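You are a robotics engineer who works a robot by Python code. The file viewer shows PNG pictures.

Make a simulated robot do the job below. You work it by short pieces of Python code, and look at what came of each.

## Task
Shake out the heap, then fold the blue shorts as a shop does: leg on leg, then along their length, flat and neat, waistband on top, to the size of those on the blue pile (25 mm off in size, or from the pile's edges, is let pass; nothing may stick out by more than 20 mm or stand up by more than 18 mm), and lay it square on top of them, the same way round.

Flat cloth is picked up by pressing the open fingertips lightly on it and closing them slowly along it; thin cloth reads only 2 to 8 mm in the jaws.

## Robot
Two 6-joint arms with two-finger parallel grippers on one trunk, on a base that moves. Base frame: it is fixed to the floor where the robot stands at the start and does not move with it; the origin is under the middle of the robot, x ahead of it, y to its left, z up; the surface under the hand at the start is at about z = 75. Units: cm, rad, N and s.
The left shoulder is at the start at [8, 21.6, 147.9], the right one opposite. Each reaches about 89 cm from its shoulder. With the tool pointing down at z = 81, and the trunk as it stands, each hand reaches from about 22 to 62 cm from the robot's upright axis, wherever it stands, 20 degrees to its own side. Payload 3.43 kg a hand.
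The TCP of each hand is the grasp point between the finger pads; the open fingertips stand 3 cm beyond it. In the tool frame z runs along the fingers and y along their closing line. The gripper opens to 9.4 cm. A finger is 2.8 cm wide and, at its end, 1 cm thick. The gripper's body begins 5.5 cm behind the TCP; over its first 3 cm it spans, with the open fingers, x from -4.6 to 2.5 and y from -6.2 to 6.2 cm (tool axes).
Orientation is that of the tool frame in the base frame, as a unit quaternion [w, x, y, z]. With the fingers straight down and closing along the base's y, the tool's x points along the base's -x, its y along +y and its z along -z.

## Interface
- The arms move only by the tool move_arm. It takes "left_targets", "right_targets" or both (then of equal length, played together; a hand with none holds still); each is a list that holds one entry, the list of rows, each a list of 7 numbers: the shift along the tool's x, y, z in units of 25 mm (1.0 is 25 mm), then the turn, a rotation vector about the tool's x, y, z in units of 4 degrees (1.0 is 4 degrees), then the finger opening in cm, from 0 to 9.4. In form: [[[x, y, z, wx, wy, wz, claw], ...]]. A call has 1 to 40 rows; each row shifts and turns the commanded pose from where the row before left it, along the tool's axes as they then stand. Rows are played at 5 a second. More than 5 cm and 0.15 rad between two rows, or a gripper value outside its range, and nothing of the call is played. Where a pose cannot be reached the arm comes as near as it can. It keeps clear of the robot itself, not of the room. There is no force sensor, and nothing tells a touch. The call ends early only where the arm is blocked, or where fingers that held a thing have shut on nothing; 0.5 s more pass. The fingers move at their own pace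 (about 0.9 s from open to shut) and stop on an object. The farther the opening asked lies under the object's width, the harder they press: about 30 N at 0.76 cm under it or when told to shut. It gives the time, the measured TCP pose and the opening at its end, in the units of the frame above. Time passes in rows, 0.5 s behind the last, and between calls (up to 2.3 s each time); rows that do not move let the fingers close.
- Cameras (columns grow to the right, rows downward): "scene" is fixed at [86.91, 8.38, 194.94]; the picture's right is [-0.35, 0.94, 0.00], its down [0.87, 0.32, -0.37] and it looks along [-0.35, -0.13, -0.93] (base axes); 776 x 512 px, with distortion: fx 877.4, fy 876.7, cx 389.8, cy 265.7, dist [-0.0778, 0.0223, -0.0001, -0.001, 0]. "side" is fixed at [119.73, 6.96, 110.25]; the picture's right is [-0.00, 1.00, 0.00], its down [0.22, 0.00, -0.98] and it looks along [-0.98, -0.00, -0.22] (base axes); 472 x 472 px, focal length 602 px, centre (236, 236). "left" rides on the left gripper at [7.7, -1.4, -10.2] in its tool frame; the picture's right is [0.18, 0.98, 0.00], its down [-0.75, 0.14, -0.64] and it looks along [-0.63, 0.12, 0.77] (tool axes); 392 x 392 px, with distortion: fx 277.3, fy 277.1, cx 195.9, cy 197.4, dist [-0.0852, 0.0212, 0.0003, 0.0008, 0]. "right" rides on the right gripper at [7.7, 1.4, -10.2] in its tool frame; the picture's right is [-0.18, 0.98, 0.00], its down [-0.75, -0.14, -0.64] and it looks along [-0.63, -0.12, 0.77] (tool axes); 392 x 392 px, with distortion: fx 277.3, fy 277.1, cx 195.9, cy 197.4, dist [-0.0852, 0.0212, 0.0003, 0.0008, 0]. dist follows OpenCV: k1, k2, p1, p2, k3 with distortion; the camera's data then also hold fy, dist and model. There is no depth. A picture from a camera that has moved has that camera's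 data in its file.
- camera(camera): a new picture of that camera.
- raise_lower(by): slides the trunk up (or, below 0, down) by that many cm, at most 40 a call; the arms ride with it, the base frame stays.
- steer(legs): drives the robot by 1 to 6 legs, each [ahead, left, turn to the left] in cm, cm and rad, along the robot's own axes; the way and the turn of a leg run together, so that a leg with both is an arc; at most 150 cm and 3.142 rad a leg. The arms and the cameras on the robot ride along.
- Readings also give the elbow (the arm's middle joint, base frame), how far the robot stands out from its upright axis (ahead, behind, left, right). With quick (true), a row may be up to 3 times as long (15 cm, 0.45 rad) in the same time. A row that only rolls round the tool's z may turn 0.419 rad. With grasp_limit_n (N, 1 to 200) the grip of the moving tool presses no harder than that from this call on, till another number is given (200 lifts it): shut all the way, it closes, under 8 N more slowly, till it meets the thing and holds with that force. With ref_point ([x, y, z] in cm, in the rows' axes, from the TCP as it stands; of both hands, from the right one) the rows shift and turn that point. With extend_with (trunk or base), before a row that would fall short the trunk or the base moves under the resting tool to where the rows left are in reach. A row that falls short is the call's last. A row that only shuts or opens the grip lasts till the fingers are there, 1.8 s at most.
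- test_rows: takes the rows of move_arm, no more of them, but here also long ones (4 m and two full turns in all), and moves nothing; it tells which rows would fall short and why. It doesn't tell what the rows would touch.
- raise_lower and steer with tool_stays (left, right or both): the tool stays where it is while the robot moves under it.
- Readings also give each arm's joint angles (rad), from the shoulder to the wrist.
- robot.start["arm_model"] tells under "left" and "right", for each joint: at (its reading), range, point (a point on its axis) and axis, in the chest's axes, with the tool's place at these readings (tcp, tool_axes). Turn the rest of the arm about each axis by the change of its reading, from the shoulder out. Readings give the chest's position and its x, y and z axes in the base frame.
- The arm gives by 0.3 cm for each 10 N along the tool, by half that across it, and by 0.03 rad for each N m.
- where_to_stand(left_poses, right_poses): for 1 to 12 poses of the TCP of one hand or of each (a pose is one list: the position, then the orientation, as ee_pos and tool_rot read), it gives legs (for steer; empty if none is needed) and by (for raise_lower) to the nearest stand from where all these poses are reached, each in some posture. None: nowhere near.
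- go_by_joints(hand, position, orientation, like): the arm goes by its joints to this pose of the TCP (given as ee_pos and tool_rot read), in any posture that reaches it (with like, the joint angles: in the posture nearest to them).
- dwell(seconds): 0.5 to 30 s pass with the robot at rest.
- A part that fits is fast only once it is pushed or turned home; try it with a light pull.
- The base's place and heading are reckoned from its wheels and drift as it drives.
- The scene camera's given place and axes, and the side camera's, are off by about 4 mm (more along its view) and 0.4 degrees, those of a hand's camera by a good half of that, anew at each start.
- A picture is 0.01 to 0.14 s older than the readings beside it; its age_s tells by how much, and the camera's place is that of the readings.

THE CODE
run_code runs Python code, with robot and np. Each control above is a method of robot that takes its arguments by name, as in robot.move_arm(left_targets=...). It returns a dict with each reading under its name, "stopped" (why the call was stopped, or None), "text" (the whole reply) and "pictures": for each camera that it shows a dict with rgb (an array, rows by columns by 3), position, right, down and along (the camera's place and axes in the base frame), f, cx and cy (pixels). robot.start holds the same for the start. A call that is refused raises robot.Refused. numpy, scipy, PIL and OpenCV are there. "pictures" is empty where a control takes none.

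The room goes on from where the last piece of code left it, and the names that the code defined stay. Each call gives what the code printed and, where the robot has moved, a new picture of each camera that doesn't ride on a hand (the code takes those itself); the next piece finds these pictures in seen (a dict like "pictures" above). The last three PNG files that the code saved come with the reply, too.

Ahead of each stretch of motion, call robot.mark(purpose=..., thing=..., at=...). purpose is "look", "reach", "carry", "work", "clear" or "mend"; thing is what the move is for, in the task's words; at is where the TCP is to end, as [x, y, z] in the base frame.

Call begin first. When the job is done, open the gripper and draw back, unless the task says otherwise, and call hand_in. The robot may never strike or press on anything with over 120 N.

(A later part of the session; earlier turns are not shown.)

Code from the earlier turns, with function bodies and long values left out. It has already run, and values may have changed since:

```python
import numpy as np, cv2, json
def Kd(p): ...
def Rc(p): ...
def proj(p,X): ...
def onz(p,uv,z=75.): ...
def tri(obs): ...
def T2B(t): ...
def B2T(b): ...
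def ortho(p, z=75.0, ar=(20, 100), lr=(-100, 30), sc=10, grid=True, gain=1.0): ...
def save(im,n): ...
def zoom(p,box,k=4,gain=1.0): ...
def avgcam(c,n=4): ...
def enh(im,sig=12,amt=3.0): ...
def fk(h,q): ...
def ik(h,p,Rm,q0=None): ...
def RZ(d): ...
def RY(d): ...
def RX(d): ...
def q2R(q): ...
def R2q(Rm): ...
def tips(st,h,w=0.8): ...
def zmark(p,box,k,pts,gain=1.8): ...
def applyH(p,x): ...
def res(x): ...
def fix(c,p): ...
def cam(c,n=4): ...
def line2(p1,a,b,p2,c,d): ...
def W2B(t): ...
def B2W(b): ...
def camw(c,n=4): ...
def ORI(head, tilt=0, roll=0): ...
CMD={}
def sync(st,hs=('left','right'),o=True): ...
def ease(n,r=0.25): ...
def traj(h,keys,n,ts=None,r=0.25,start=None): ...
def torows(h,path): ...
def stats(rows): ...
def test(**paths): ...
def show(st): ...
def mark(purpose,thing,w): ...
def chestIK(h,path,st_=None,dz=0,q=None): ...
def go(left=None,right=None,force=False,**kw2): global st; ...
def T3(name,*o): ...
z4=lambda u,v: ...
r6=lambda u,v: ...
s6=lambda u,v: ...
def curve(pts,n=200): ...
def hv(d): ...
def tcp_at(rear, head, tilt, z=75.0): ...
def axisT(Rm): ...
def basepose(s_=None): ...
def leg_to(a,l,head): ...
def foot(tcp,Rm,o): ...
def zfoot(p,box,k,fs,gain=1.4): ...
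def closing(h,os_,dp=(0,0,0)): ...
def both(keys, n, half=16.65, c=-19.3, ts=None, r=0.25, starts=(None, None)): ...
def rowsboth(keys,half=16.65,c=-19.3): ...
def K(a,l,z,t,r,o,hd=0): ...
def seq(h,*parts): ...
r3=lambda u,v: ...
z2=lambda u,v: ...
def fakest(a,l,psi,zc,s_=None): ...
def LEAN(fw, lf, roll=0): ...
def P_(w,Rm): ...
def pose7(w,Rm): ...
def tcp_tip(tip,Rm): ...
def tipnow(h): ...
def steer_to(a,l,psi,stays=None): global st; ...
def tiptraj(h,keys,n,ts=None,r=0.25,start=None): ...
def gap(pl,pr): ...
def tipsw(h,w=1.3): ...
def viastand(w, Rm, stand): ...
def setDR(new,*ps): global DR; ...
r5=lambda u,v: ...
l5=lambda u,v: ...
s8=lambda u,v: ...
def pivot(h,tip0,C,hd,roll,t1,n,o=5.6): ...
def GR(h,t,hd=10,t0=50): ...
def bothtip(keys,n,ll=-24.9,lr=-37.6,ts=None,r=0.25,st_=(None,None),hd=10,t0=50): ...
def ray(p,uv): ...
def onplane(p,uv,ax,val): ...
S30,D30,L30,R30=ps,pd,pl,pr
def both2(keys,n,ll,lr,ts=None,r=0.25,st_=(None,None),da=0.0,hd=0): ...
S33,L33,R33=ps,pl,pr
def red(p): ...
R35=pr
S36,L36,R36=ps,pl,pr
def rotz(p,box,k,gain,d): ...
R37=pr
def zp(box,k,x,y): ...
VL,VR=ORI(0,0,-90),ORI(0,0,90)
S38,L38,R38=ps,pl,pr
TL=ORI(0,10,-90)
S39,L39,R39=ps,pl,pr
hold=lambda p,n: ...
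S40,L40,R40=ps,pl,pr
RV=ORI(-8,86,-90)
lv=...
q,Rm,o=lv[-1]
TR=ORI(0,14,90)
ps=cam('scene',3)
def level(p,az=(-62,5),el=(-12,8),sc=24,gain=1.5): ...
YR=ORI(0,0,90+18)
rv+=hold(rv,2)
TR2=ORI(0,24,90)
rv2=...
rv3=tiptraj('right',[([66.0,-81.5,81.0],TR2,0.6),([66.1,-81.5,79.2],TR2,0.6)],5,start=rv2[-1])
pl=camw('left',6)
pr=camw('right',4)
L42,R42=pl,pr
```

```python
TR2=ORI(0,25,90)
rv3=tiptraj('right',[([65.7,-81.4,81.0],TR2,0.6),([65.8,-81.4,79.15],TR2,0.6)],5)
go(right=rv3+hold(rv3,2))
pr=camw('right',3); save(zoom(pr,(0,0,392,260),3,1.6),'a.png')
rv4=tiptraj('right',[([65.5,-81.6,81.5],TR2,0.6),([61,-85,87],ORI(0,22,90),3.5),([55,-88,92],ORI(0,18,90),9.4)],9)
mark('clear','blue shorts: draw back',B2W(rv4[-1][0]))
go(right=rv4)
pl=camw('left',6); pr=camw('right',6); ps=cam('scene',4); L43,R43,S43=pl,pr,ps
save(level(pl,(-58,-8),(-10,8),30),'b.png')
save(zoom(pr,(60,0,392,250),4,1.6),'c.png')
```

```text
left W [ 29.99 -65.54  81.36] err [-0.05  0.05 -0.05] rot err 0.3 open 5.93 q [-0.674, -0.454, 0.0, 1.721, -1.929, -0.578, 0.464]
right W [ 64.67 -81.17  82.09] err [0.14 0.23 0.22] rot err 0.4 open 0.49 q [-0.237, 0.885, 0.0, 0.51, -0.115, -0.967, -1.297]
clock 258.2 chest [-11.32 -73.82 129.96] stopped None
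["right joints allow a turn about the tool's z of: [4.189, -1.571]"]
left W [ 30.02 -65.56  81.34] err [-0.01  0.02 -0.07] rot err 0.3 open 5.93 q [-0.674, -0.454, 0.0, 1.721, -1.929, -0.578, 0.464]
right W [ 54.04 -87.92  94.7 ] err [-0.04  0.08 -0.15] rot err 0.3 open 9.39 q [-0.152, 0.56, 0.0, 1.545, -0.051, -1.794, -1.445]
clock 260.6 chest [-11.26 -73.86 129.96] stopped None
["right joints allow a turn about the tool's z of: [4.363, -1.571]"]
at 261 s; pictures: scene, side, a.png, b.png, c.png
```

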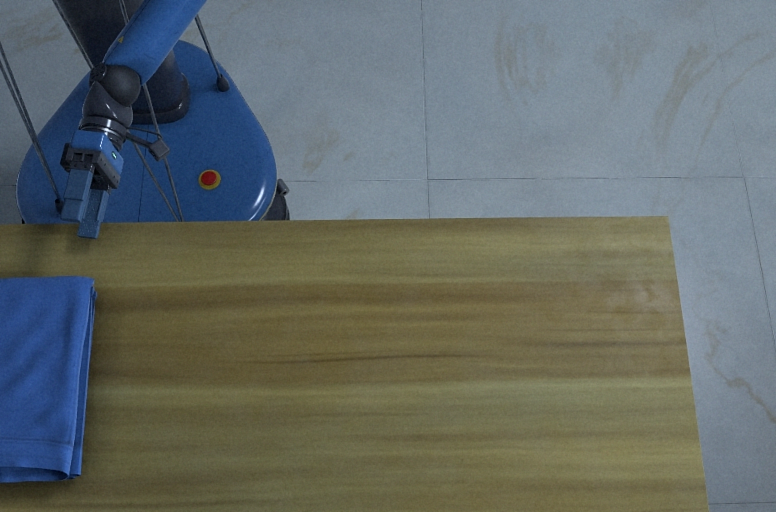

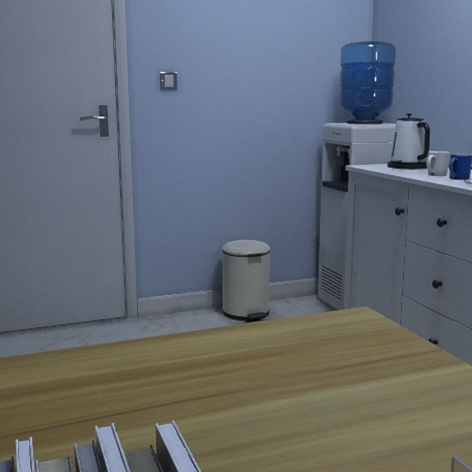

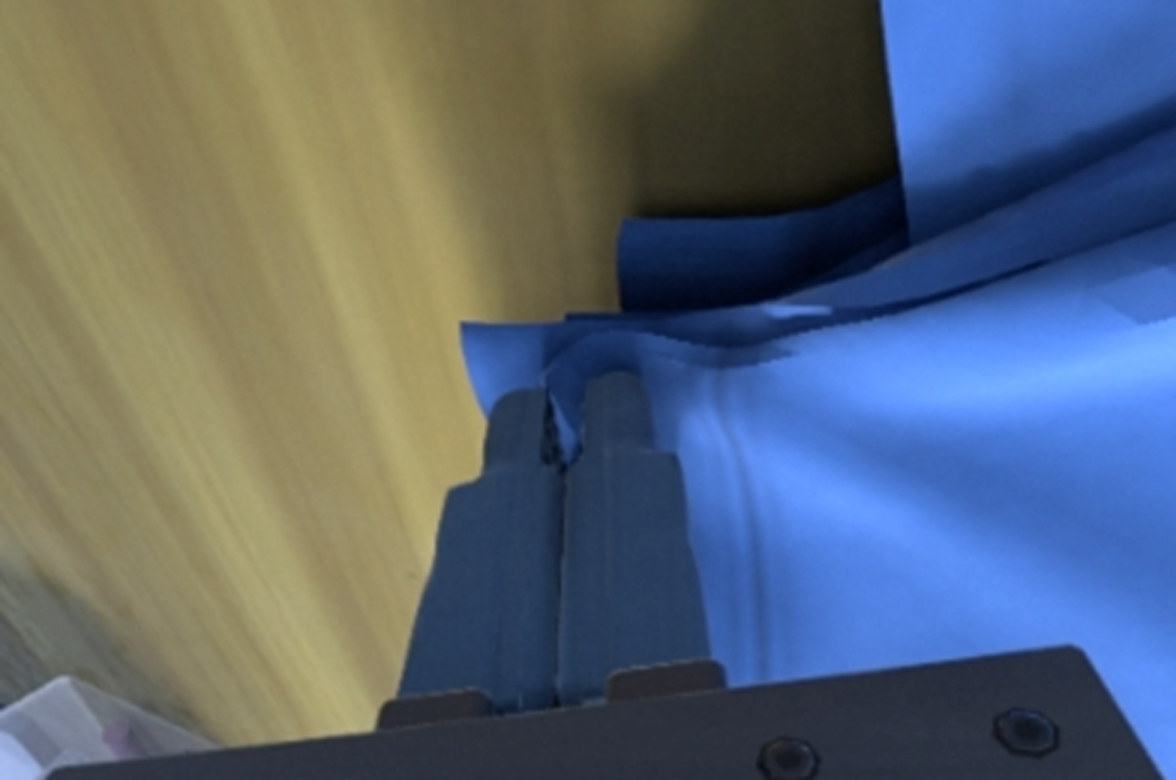

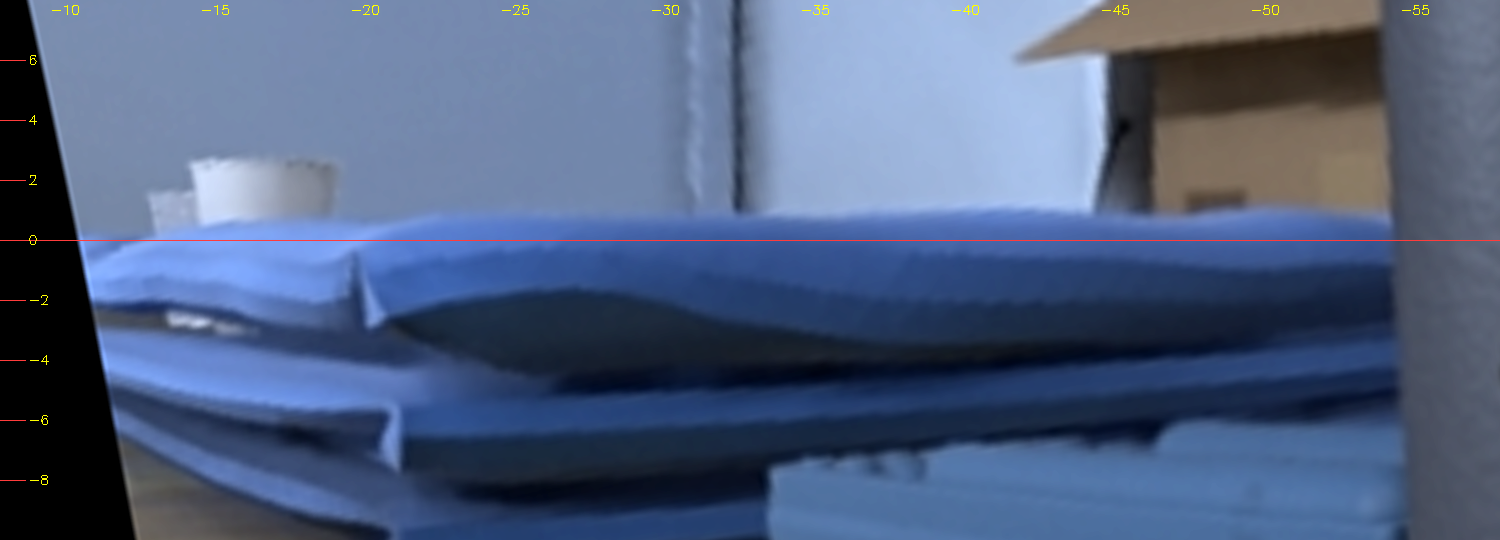

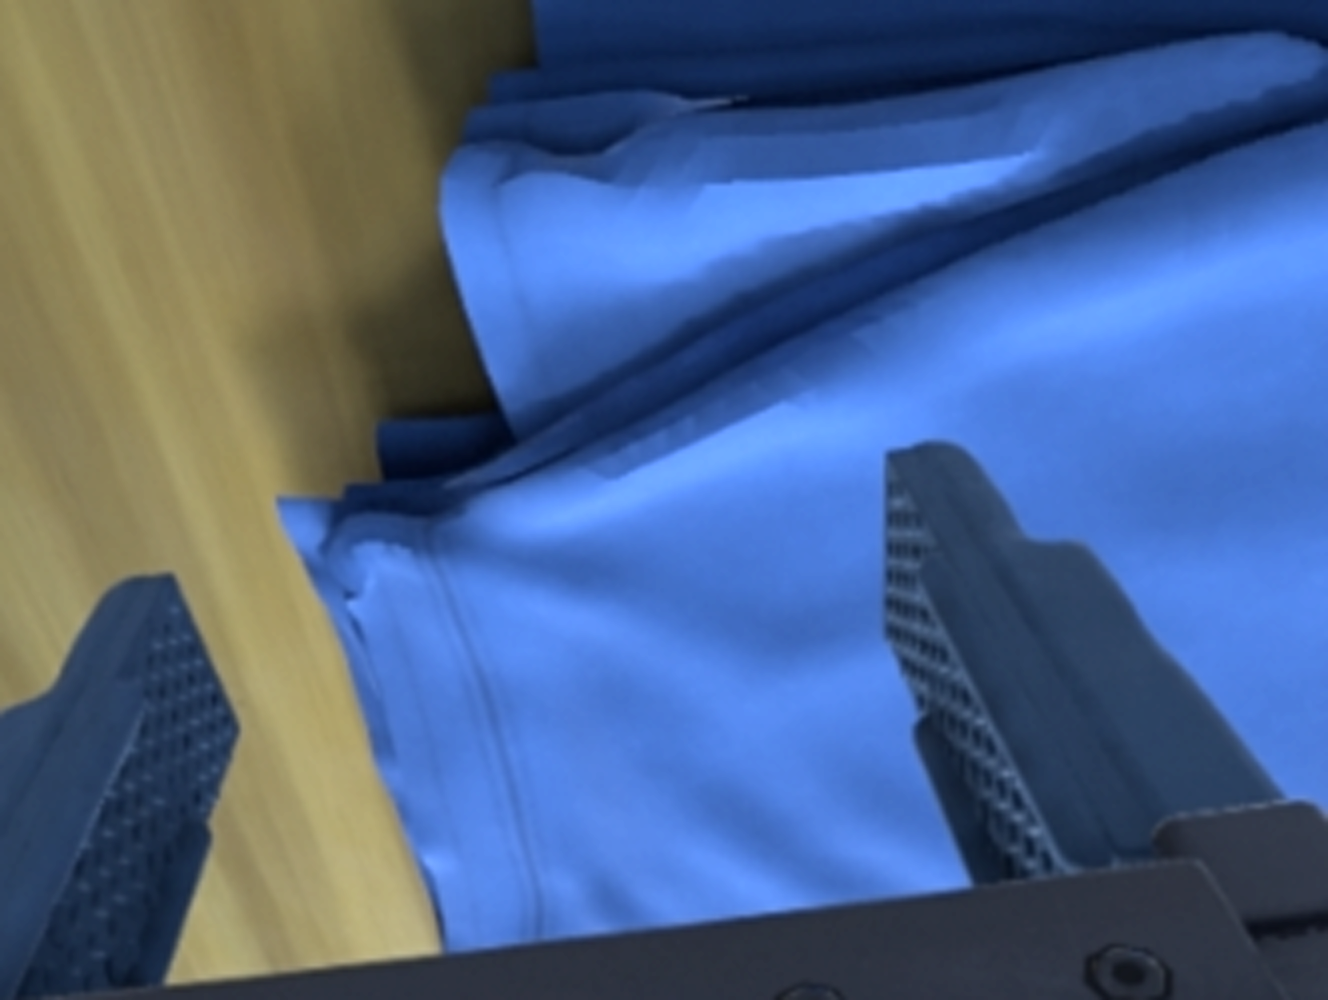

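```python
T3('band bottom right corner',(R42,zp((0,0),3,504,284)),(R43,zp((60,0),4,277,497)),(R40,zp((80,0),4,74,742)))
T3('pile band right corner',(R42,zp((0,0),3,597,268)),(R43,zp((60,0),4,346,487)),(R40,zp((80,0),4,150,712)))
T3('lower hem corner',(R43,zp((60,0),4,470,108)),(R40,zp((80,0),4,279,328)),(R38,zp((80,20),4,116,285)))
T3('upper hem corner',(R43,zp((60,0),4,440,200)),(R40,zp((80,0),4,257,425)),(R38,zp((80,20),4,100,380)))
T3('pile hem corner',(R43,zp((60,0),4,492,75)),(R40,zp((80,0),4,297,282)),(R38,zp((80,20),4,134,231)))
ps=cam('scene',10)
save(np.hstack([ortho(ps,78.3,(36,71),(-80,-60),26,gain=1.9),ortho(ps,79.6,(36,71),(-80,-60),26,gain=1.9)]),'a.png')
save(ortho(pr,79.2,(36,71),(-98,-62),26,gain=1.5),'b.png')
save(zoom(ps,(0,430,100,495),12,2.0),'c.png')
```

```text
band bottom right corner [ 68.41 -83.12  78.31] [0.11, 0.11, 0.06]
pile band right corner [ 67.04 -82.69  76.65] [0.07, 0.04, 0.03]
lower hem corner [ 60.03 -92.28  78.16] [0.01, 0.03, 0.04]
upper hem corner [ 61.08 -90.53  78.13] [0.15, 0.05, 0.16]
pile hem corner [ 59.98 -92.69  76.55] [0.04, 0.05, 0.09]
at 261 s; pictures: a.png, b.png, c.png
```

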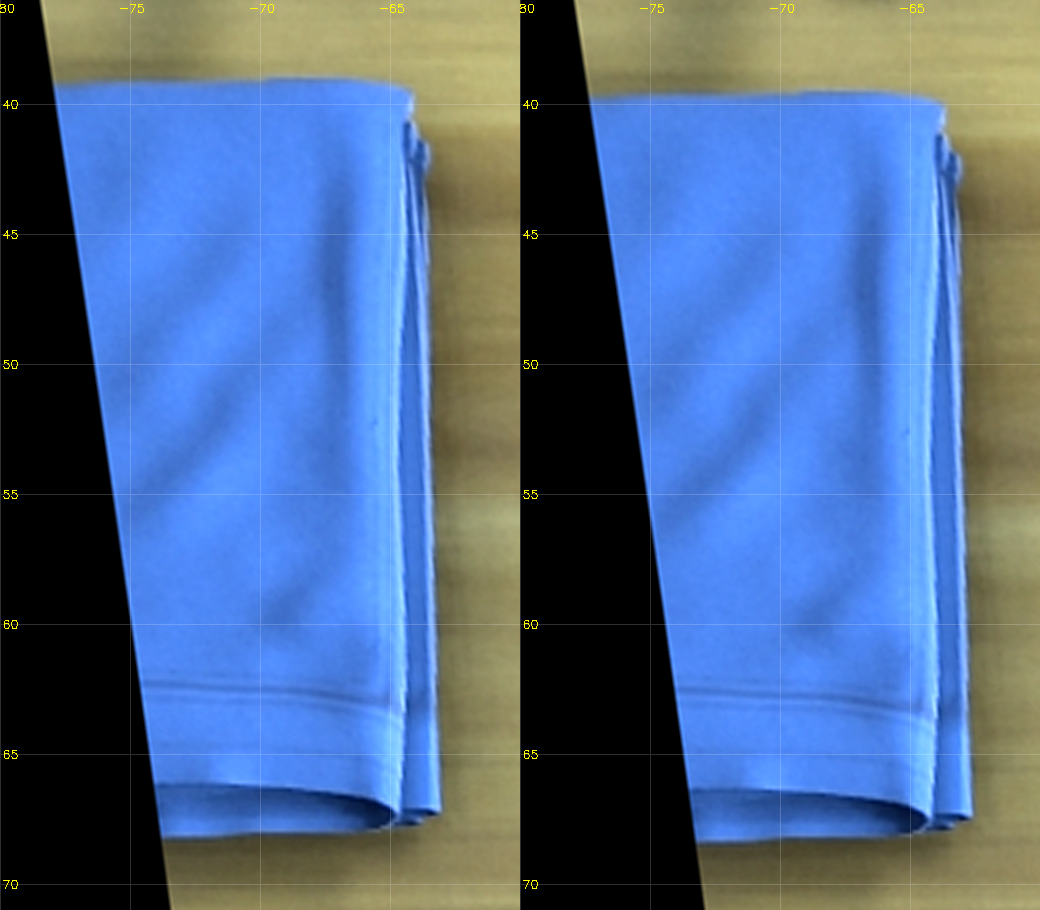

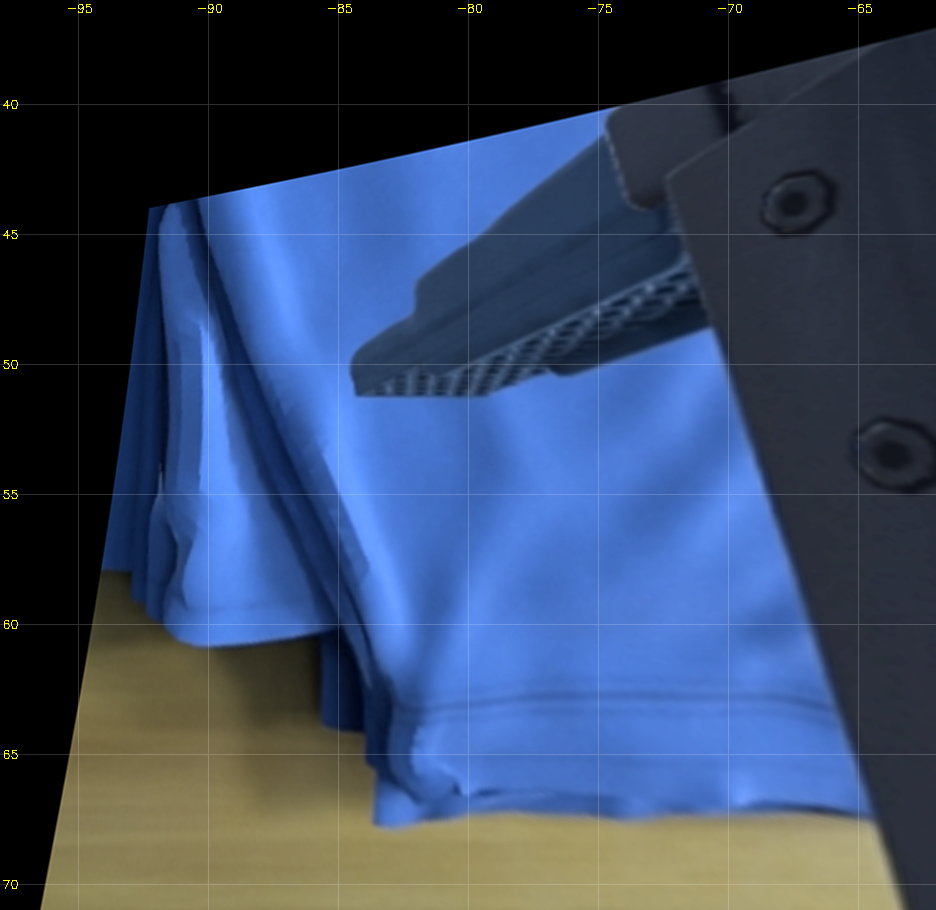

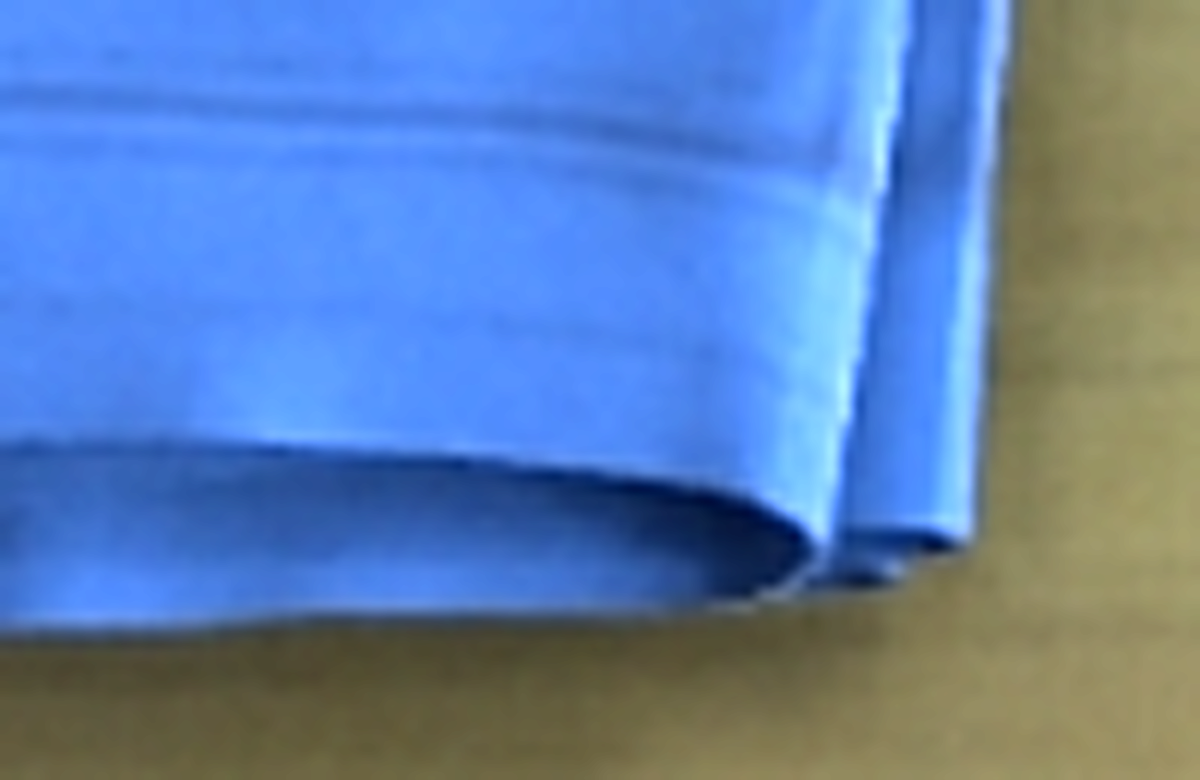

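```python
T3('lower pair band right corner',(R42,zp((0,0),3,645,187)),(R43,zp((60,0),4,378,425)),(R40,zp((80,0),4,181,637)))
T3('2nd hem',(R38,zp((80,20),4,172,110)),(R40,zp((80,0),4,340,170)),(R37,zp((100,0),5,233,120)))
T3('3rd hem',(R38,zp((80,20),4,242,30)),(R40,zp((80,0),4,412,95)),(R37,zp((100,0),5,307,46)),(R39,zp((0,20),4,66,65)))
T3('lower near right',(R37,zp((100,0),5,1343,120)),(R39,zp((0,20),4,1178,105)),(R36,zp((70,0),5,985,115)))
T3('top near right',(R37,zp((100,0),5,1310,148)),(R39,zp((0,20),4,1137,135)),(R36,zp((70,0),5,810,135)))
print('lower pair far-left (scene)',onplane(ps,[[74,478],[60,478.5]],2,75.5),' top',onplane(ps,[[80.4,474.5]],2,77.0))
S0c=S33
print('far edge before: ',onplane(S30,[[5,479.3],[40,479.3],[70,479]],2,75.3), onplane(S30,[[5,474.3],[40,474.3],[70,474]],2,77.1))
save(ortho(R37,76.5,(35,72),(-100,-75),24,gain=1.9),'a.png')
```

```text
lower pair band right corner [ 66.3  -83.92  75.03] [0.07, 0.03, 0.06]
2nd hem [ 58.4  -94.65  77.27] [0.07, 0.07, 0.01]
3rd hem [ 57.41 -95.35  74.72] [0.06, 0.05, 0.03, 0.04]
lower near right [ 39.09 -91.43  75.63] [0.04, 0.05, 0.08]
top near right [ 40.15 -91.46  77.2 ] [0.11, 0.04, 0.15]
lower pair far-left (scene) [[ 67.27 -64.85  75.5 ]
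 [ 67.34 -66.76  75.5 ]]  top [[ 67.03 -63.51  77.  ]]
far edge before:  [[ 67.42 -74.42  75.3 ]
 [ 67.42 -69.58  75.3 ]
 [ 67.38 -65.45  75.3 ]] [[ 67.01 -73.74  77.1 ]
 [ 67.01 -68.96  77.1 ]
 [ 66.97 -64.89  77.1 ]]
at 261 s; pictures: a.png
```

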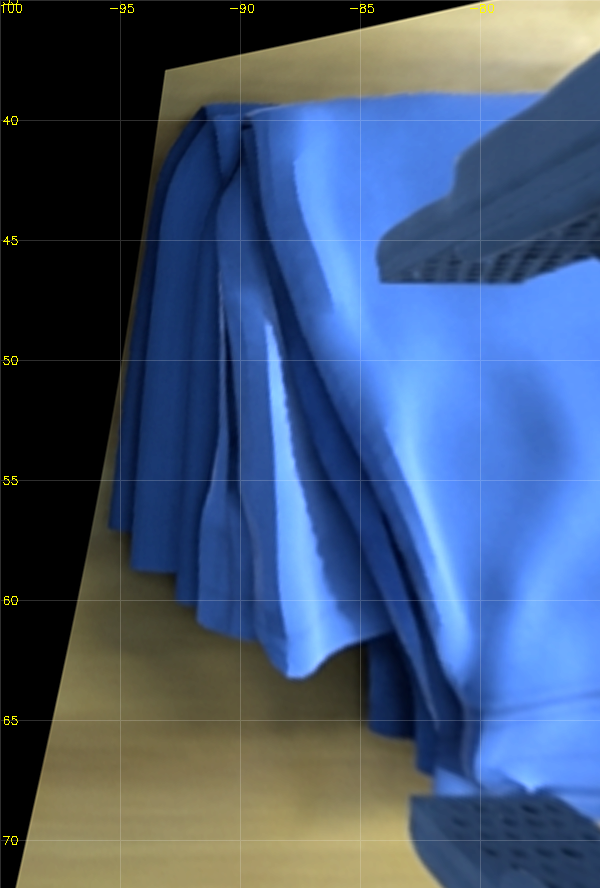

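```python
T3('1st hem',(L33,[33.0,201.5]),(R38,zp((80,20),4,134,231)),(R40,zp((80,0),4,297,282)),(R37,zp((100,0),5,190,245)))
T3('2nd hem',(L33,zp((0,130),7,186,566)),(R38,zp((80,20),4,172,110)),(R40,zp((80,0),4,340,170)),(R37,zp((100,0),5,233,120)))
T3('3rd hem',(L33,zp((0,130),7,186,566)),(R38,zp((80,20),4,242,30)),(R40,zp((80,0),4,412,95)),(R37,zp((100,0),5,307,46)))
for z in (75.0,75.3,76.5,76.8):
    print(z,'2nd',onplane(R38,[zp((80,20),4,172,110)],2,z),onplane(R37,[zp((100,0),5,233,120)],2,z),onplane(L33,[zp((0,130),7,186,566)],2,z),'3rd',onplane(R38,[zp((80,20),4,242,30)],2,z),onplane(R37,[zp((100,0),5,307,46)],2,z))
save(zoom(R35,(90,0,320,70),6,3.0),'a.png')
save(zoom(R37,(110,0,390,70),5,3.0),'b.png')
save(zoom(L33,(0,180,60,230),16,2.0),'c.png')
```

```text
1st hem [ 60.06 -92.77  76.85] [0.43, 0.25, 0.13, 0.11]
2nd hem [ 58.73 -94.59  76.58] [0.39, 0.21, 0.09, 0.1]
3rd hem [ 57.77 -95.48  75.16] [1.38, 0.52, 0.41, 0.45]
75.0 2nd [[ 58.95 -94.34  75.  ]] [[ 59.14 -94.41  75.  ]] [[ 59.08 -96.17  75.  ]] 3rd [[ 57.29 -95.37  75.  ]] [[ 57.36 -95.36  75.  ]]
75.3 2nd [[ 58.87 -94.38  75.3 ]] [[ 59.04 -94.44  75.3 ]] [[ 59.09 -95.9   75.3 ]] 3rd [[ 57.23 -95.4   75.3 ]] [[ 57.28 -95.38  75.3 ]]
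76.5 2nd [[ 58.54 -94.55  76.5 ]] [[ 58.65 -94.56  76.5 ]] [[ 59.1  -94.85  76.5 ]] 3rd [[ 56.98 -95.52  76.5 ]] [[ 56.96 -95.46  76.5 ]]
76.8 2nd [[ 58.46 -94.6   76.8 ]] [[ 58.55 -94.59  76.8 ]] [[ 59.1  -94.59  76.8 ]] 3rd [[ 56.92 -95.55  76.8 ]] [[ 56.88 -95.48  76.8 ]]
at 261 s; pictures: a.png, b.png, c.png
```

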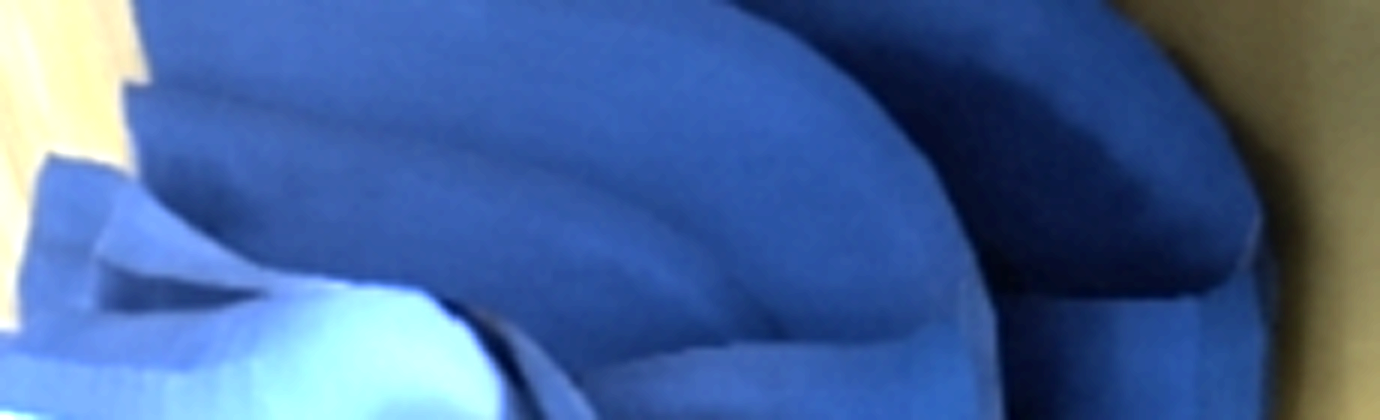

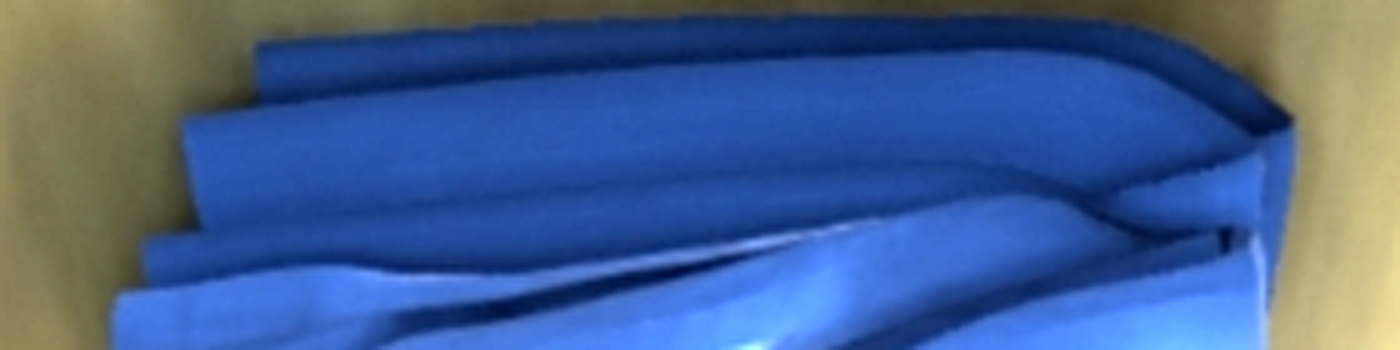

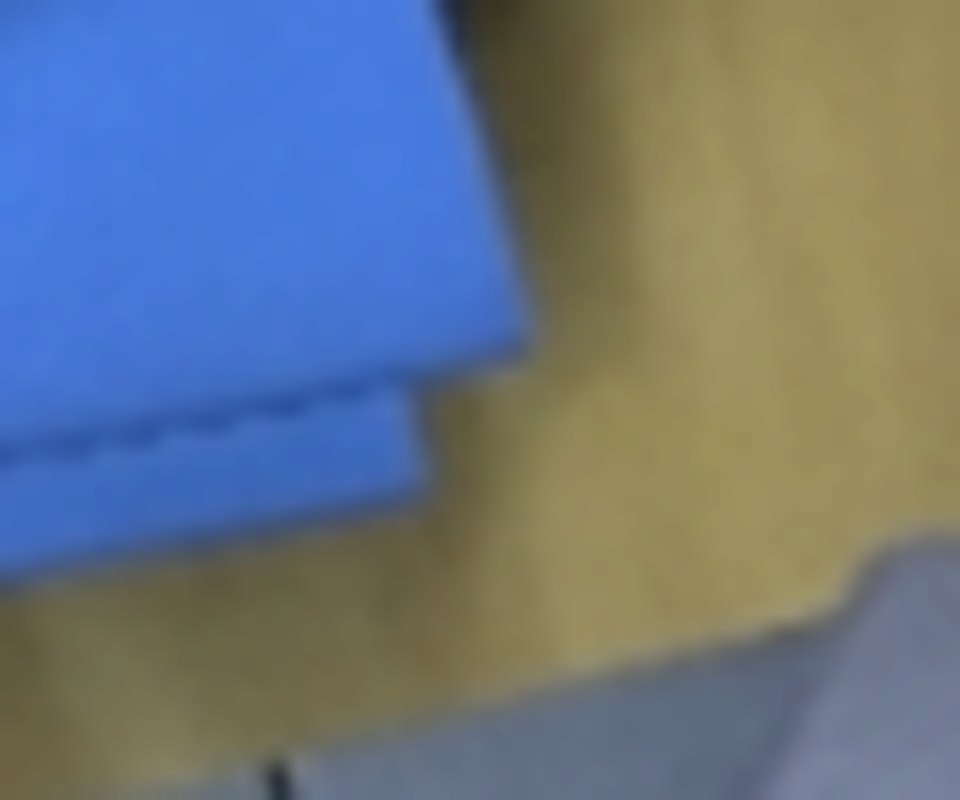

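```python
names=['S14','S15','S18','S20','S22','S23','S24','S25']
ims=[]
for n in names:
    im=ortho(globals()[n],75.3,(20,90),(-62,18),5,gain=1.4); cv2.putText(im,n,(180,340),0,0.7,(255,255,255),2); ims.append(im)
save(np.vstack([np.hstack(ims[:4]),np.hstack(ims[4:])]),'a.png')
```

```text
at 261 s; pictures: a.png
```

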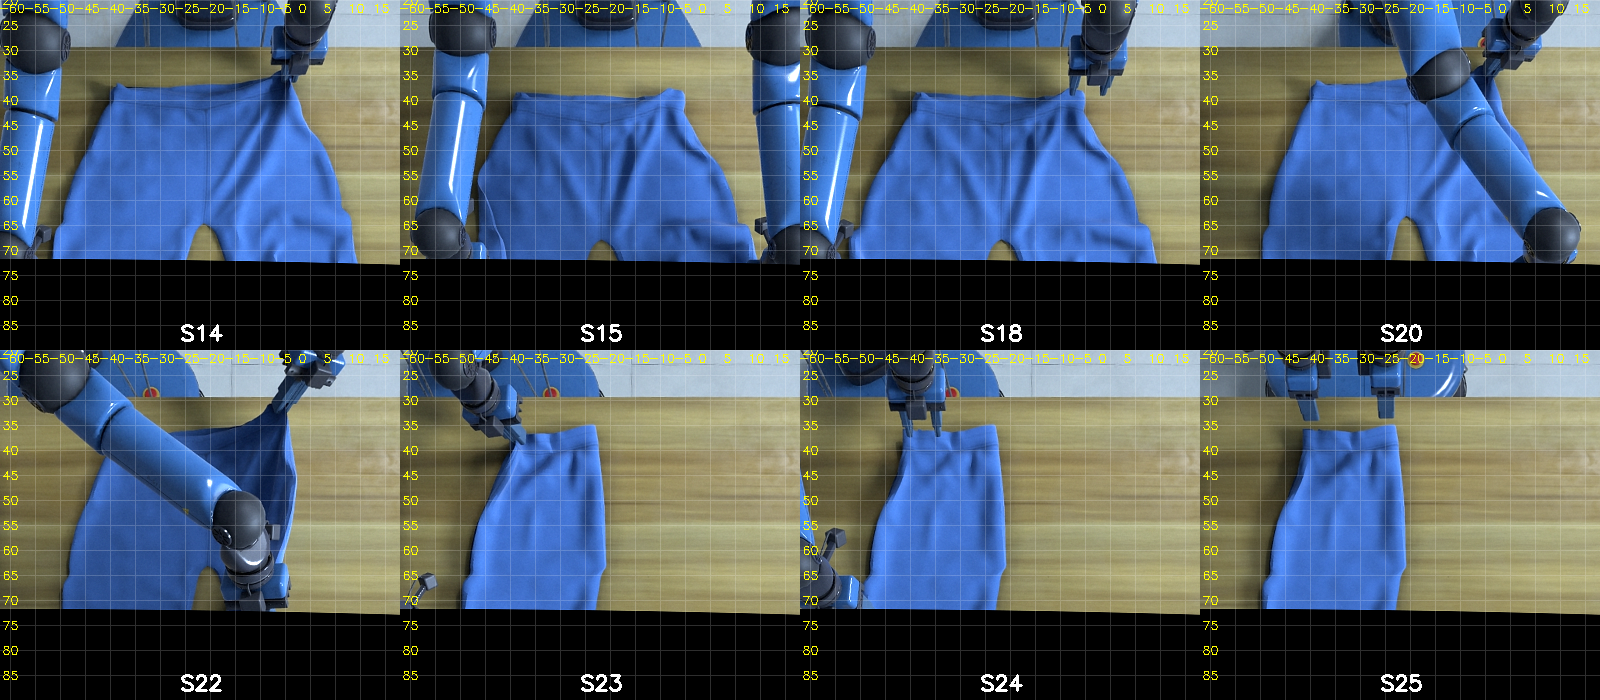

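```python
TP=ORI(0,25,-90)
lp=tiptraj('left',[([36,-66,86],ORI(-6,72,-90),4.5),([52,-66,88],ORI(-2,42,-90),1.5),([64.3,-66.0,83.2],TP,0.6),([65.0,-66.0,81.0],TP,0.6),([65.0,-66.0,79.15],TP,0.6)],22,ts=[.2,.52,.8,.9,1])
rp=tiptraj('right',[([56.0,-90.0,84],ORI(0,3,90),5.2),([56.2,-90.3,81.0],VR,5.0),([56.2,-90.3,78.5],VR,5.0)],13,ts=[.55,.8,1])
rp=[CMD['right']]*9+rp
print(chestIK('left',lp)[[0,5,10,15,-1]],chestIK('right',rp)[[10,15,-1]],stats(torows('left',lp)))
mark('work','blue shorts: spread the legs to the pile edge',[56.2,-90.3,81.5])
go(left=lp,right=rp)
pl=camw('left',4); pr=camw('right',4); ps=cam('scene',3); L44,R44,S44=pl,pr,ps
save(np.hstack([zoom(pl,(0,0,392,392),2,1.2),zoom(pr,(0,0,392,392),2,1.7)]),'b.png')
```

```text
[[-0.67 -0.46  1.77 -1.84 -0.56  0.36  0.  ]
 [-0.57 -0.4   2.06 -0.8  -0.64 -0.7   0.  ]
 [-0.33  0.17  1.84 -0.21 -1.27 -1.29  0.  ]
 [-0.23  0.71  0.97 -0.11 -1.23 -1.32  0.  ]
 [-0.23  0.81  0.66 -0.11 -1.04 -1.3   0.  ]] [[-0.14  0.58  1.48 -0.04 -1.79 -1.45  0.  ]
 [-0.1   0.71  1.05 -0.01 -1.71 -1.48  0.  ]
 [-0.09  0.78  0.75 -0.   -1.53 -1.48  0.  ]] (np.float64(3.5), np.float64(0.092))
left W [ 63.67 -66.12  82.11] err [-0.07 -0.12  0.24] rot err 0.4 open 0.57 q [-0.229, 0.801, 0.0, 0.67, -0.11, -1.044, -1.309]
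right W [ 56.2  -90.2   81.75] err [0.   0.1  0.25] rot err 0.6 open 4.9 q [-0.093, 0.782, 0.0, 0.756, -0.005, -1.534, -1.485]
clock 265.3 chest [-11.43 -73.85 129.98] stopped None
["left joints allow a turn about the tool's z of: [1.571, -4.189]", "right joints allow a turn about the tool's z of: [4.363, -1.396]"]
at 265 s; pictures: scene, side, b.png
```

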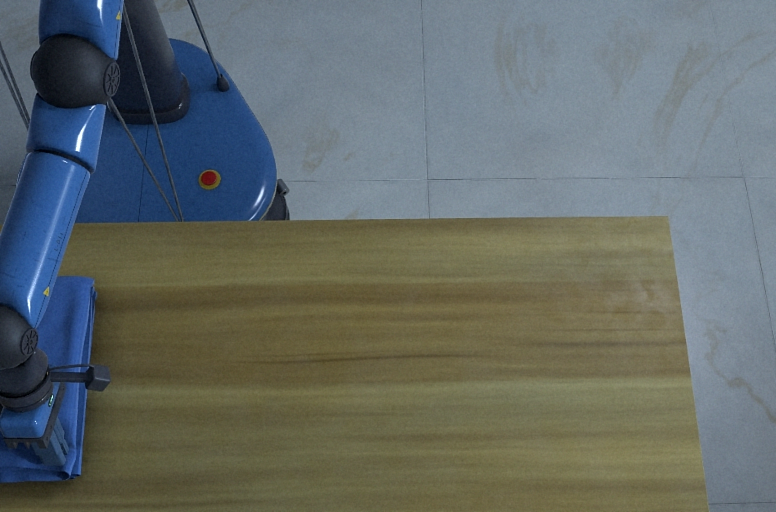

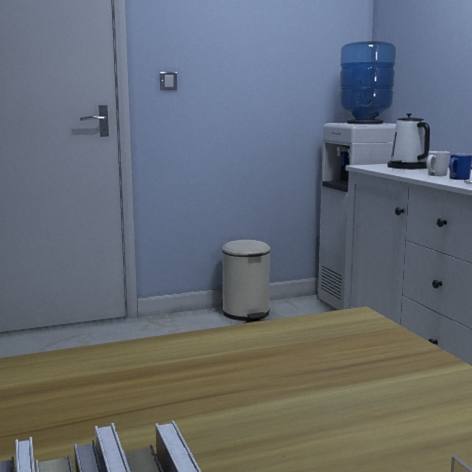

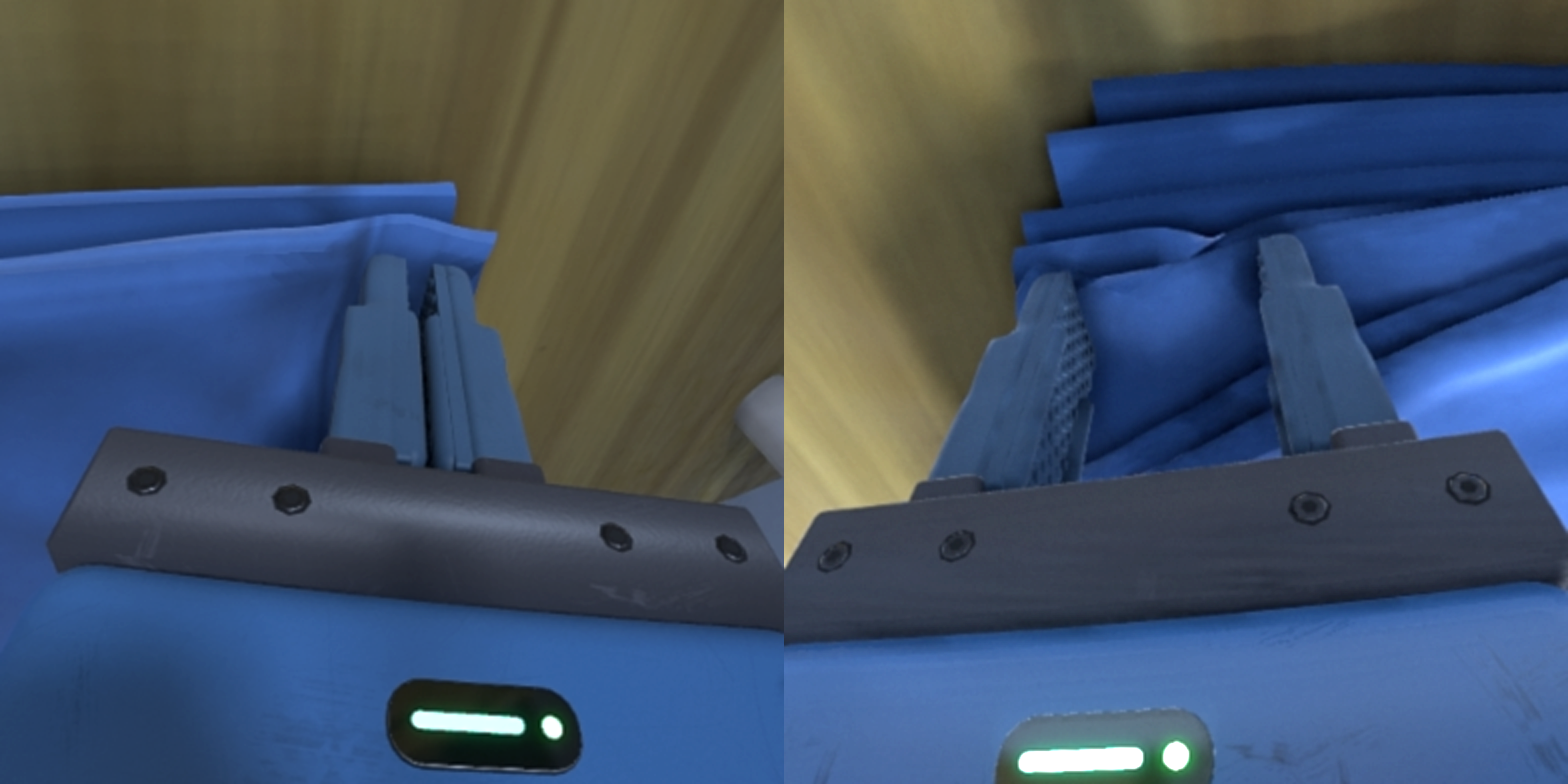

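```python
rp=tiptraj('right',[([55.85,-91.35,78.5],ORI(0,0,90-3.2),5.0)],4)
go(right=rp)
pl=camw('left',4); pr=camw('right',4); ps=cam('scene',3); L45,R45,S45=pl,pr,ps
save(np.hstack([zoom(pl,(0,0,392,392),2,1.2),zoom(pr,(0,0,392,392),2,1.7)]),'b.png')
save(np.hstack([ortho(R44,78.3,(42,70),(-98,-80),30,gain=2.0),ortho(R45,78.3,(42,70),(-98,-80),30,gain=2.0)]),'a.png')
save(np.hstack([ortho(S44,79,(36,71),(-80,-60),24,gain=1.9),ortho(S45,79,(36,71),(-80,-60),24,gain=1.9)]),'c.png')
```

```text
left W [ 63.68 -66.11  82.11] err [-0.05 -0.11  0.24] rot err 0.3 open 0.61 q [-0.229, 0.801, 0.0, 0.672, -0.108, -1.045, -1.309]
right W [ 55.92 -91.    81.73] err [0.07 0.35 0.23] rot err 0.4 open 4.9 q [-0.079, 0.764, 0.0, 0.791, -0.002, -1.553, -1.445]
clock 266.3 chest [-11.38 -73.79 129.96] stopped None
["right joints allow a turn about the tool's z of: [4.363, -1.571]"]
at 266 s; pictures: scene, side, b.png, a.png, c.png
```

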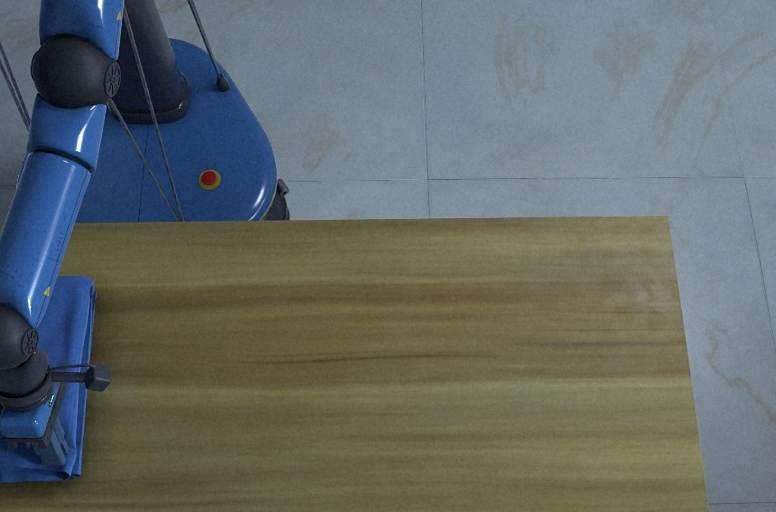

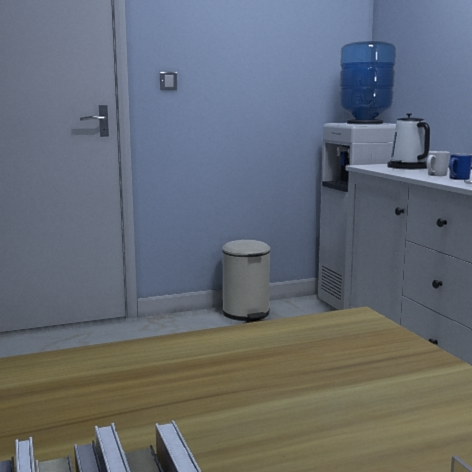

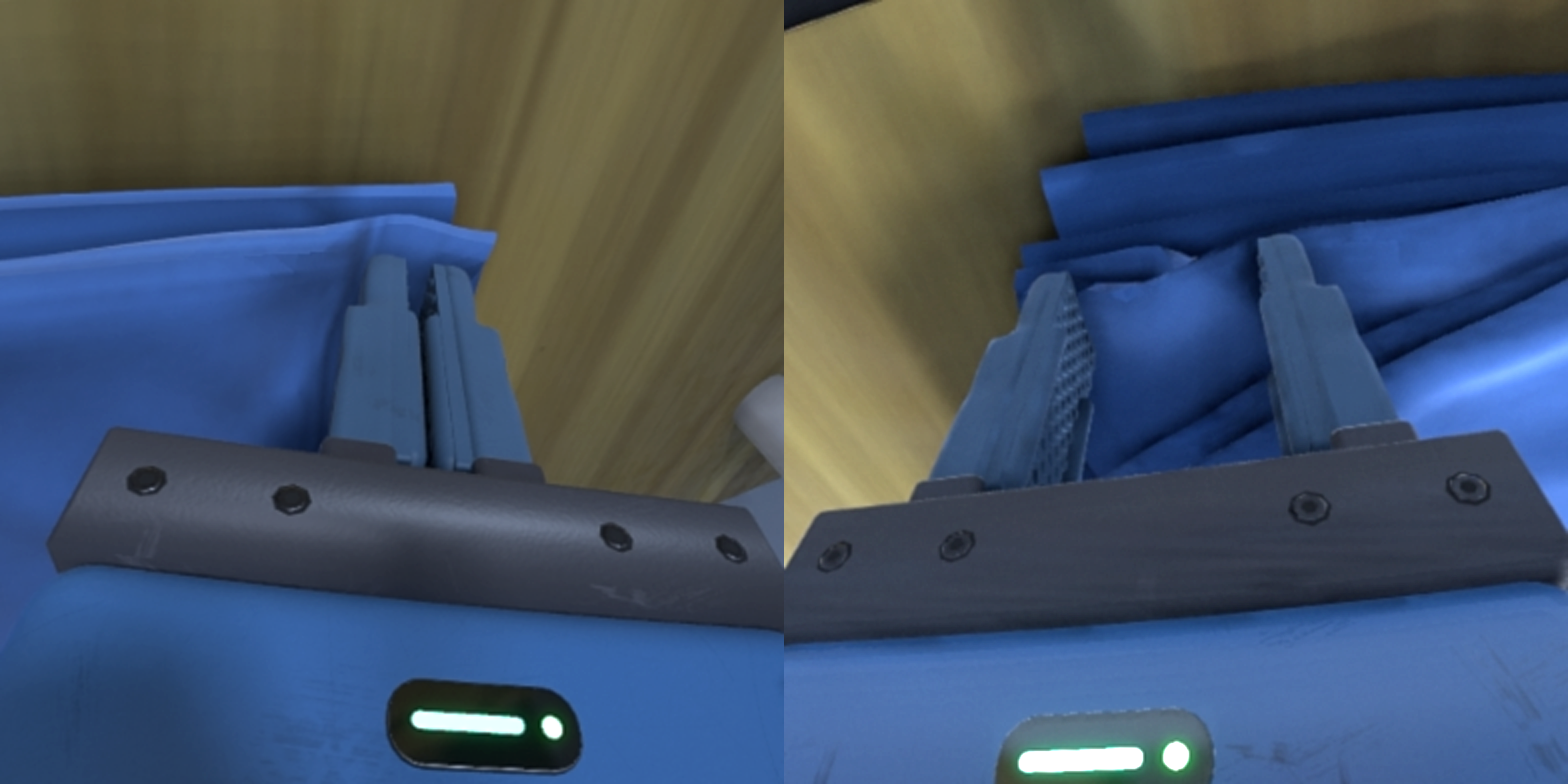

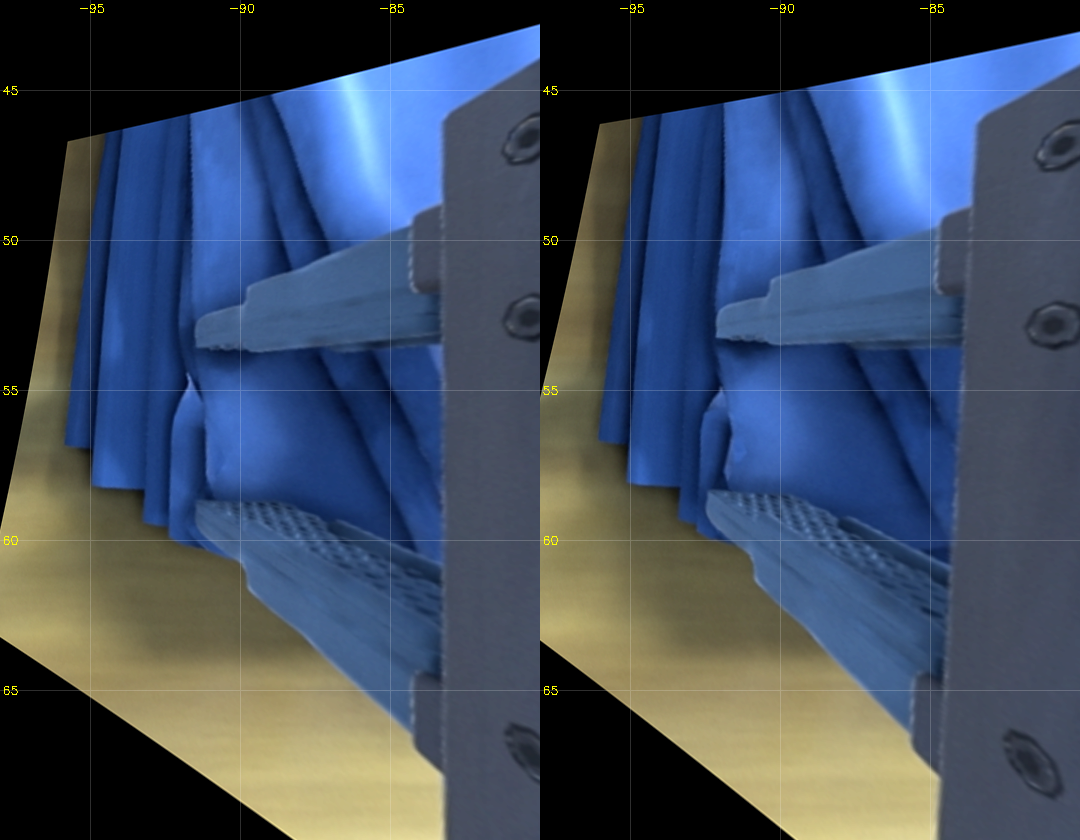

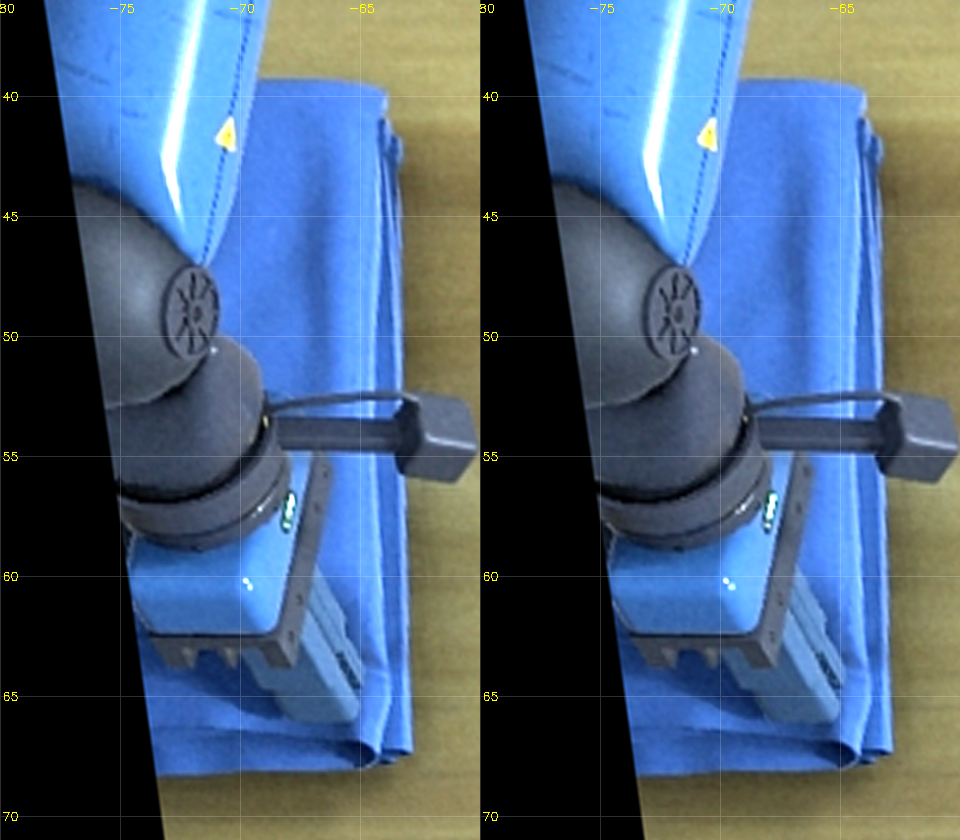

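```python
rp=tiptraj('right',[([55.35,-92.85,78.55],ORI(0,0,90-7),5.0)],5)
go(right=rp)
pl=camw('left',4); pr=camw('right',4); ps=cam('scene',3); L46,R46,S46=pl,pr,ps
save(np.hstack([zoom(pl,(0,0,392,392),2,1.2),zoom(pr,(0,0,392,392),2,1.7)]),'b.png')
save(np.hstack([ortho(R45,78.3,(42,70),(-98,-80),30,gain=2.0),ortho(R46,78.3,(42,70),(-98,-80),30,gain=2.0)]),'a.png')
save(np.hstack([ortho(S45,79,(36,71),(-80,-60),24,gain=1.9),ortho(S46,79,(36,71),(-80,-60),24,gain=1.9)]),'c.png')
```

```text
left W [ 63.71 -66.13  82.1 ] err [-0.02 -0.13  0.23] rot err 0.4 open 0.61 q [-0.229, 0.801, 0.0, 0.674, -0.108, -1.047, -1.309]
right W [ 55.35 -92.6   81.7 ] err [0.   0.25 0.15] rot err 0.7 open 4.9 q [-0.051, 0.728, 0.0, 0.859, 0.0, -1.58, -1.408]
clock 267.6 chest [-11.36 -73.83 129.96] stopped None
["right joints allow a turn about the tool's z of: [4.363, -1.571]"]
at 268 s; pictures: scene, side, b.png, a.png, c.png
```

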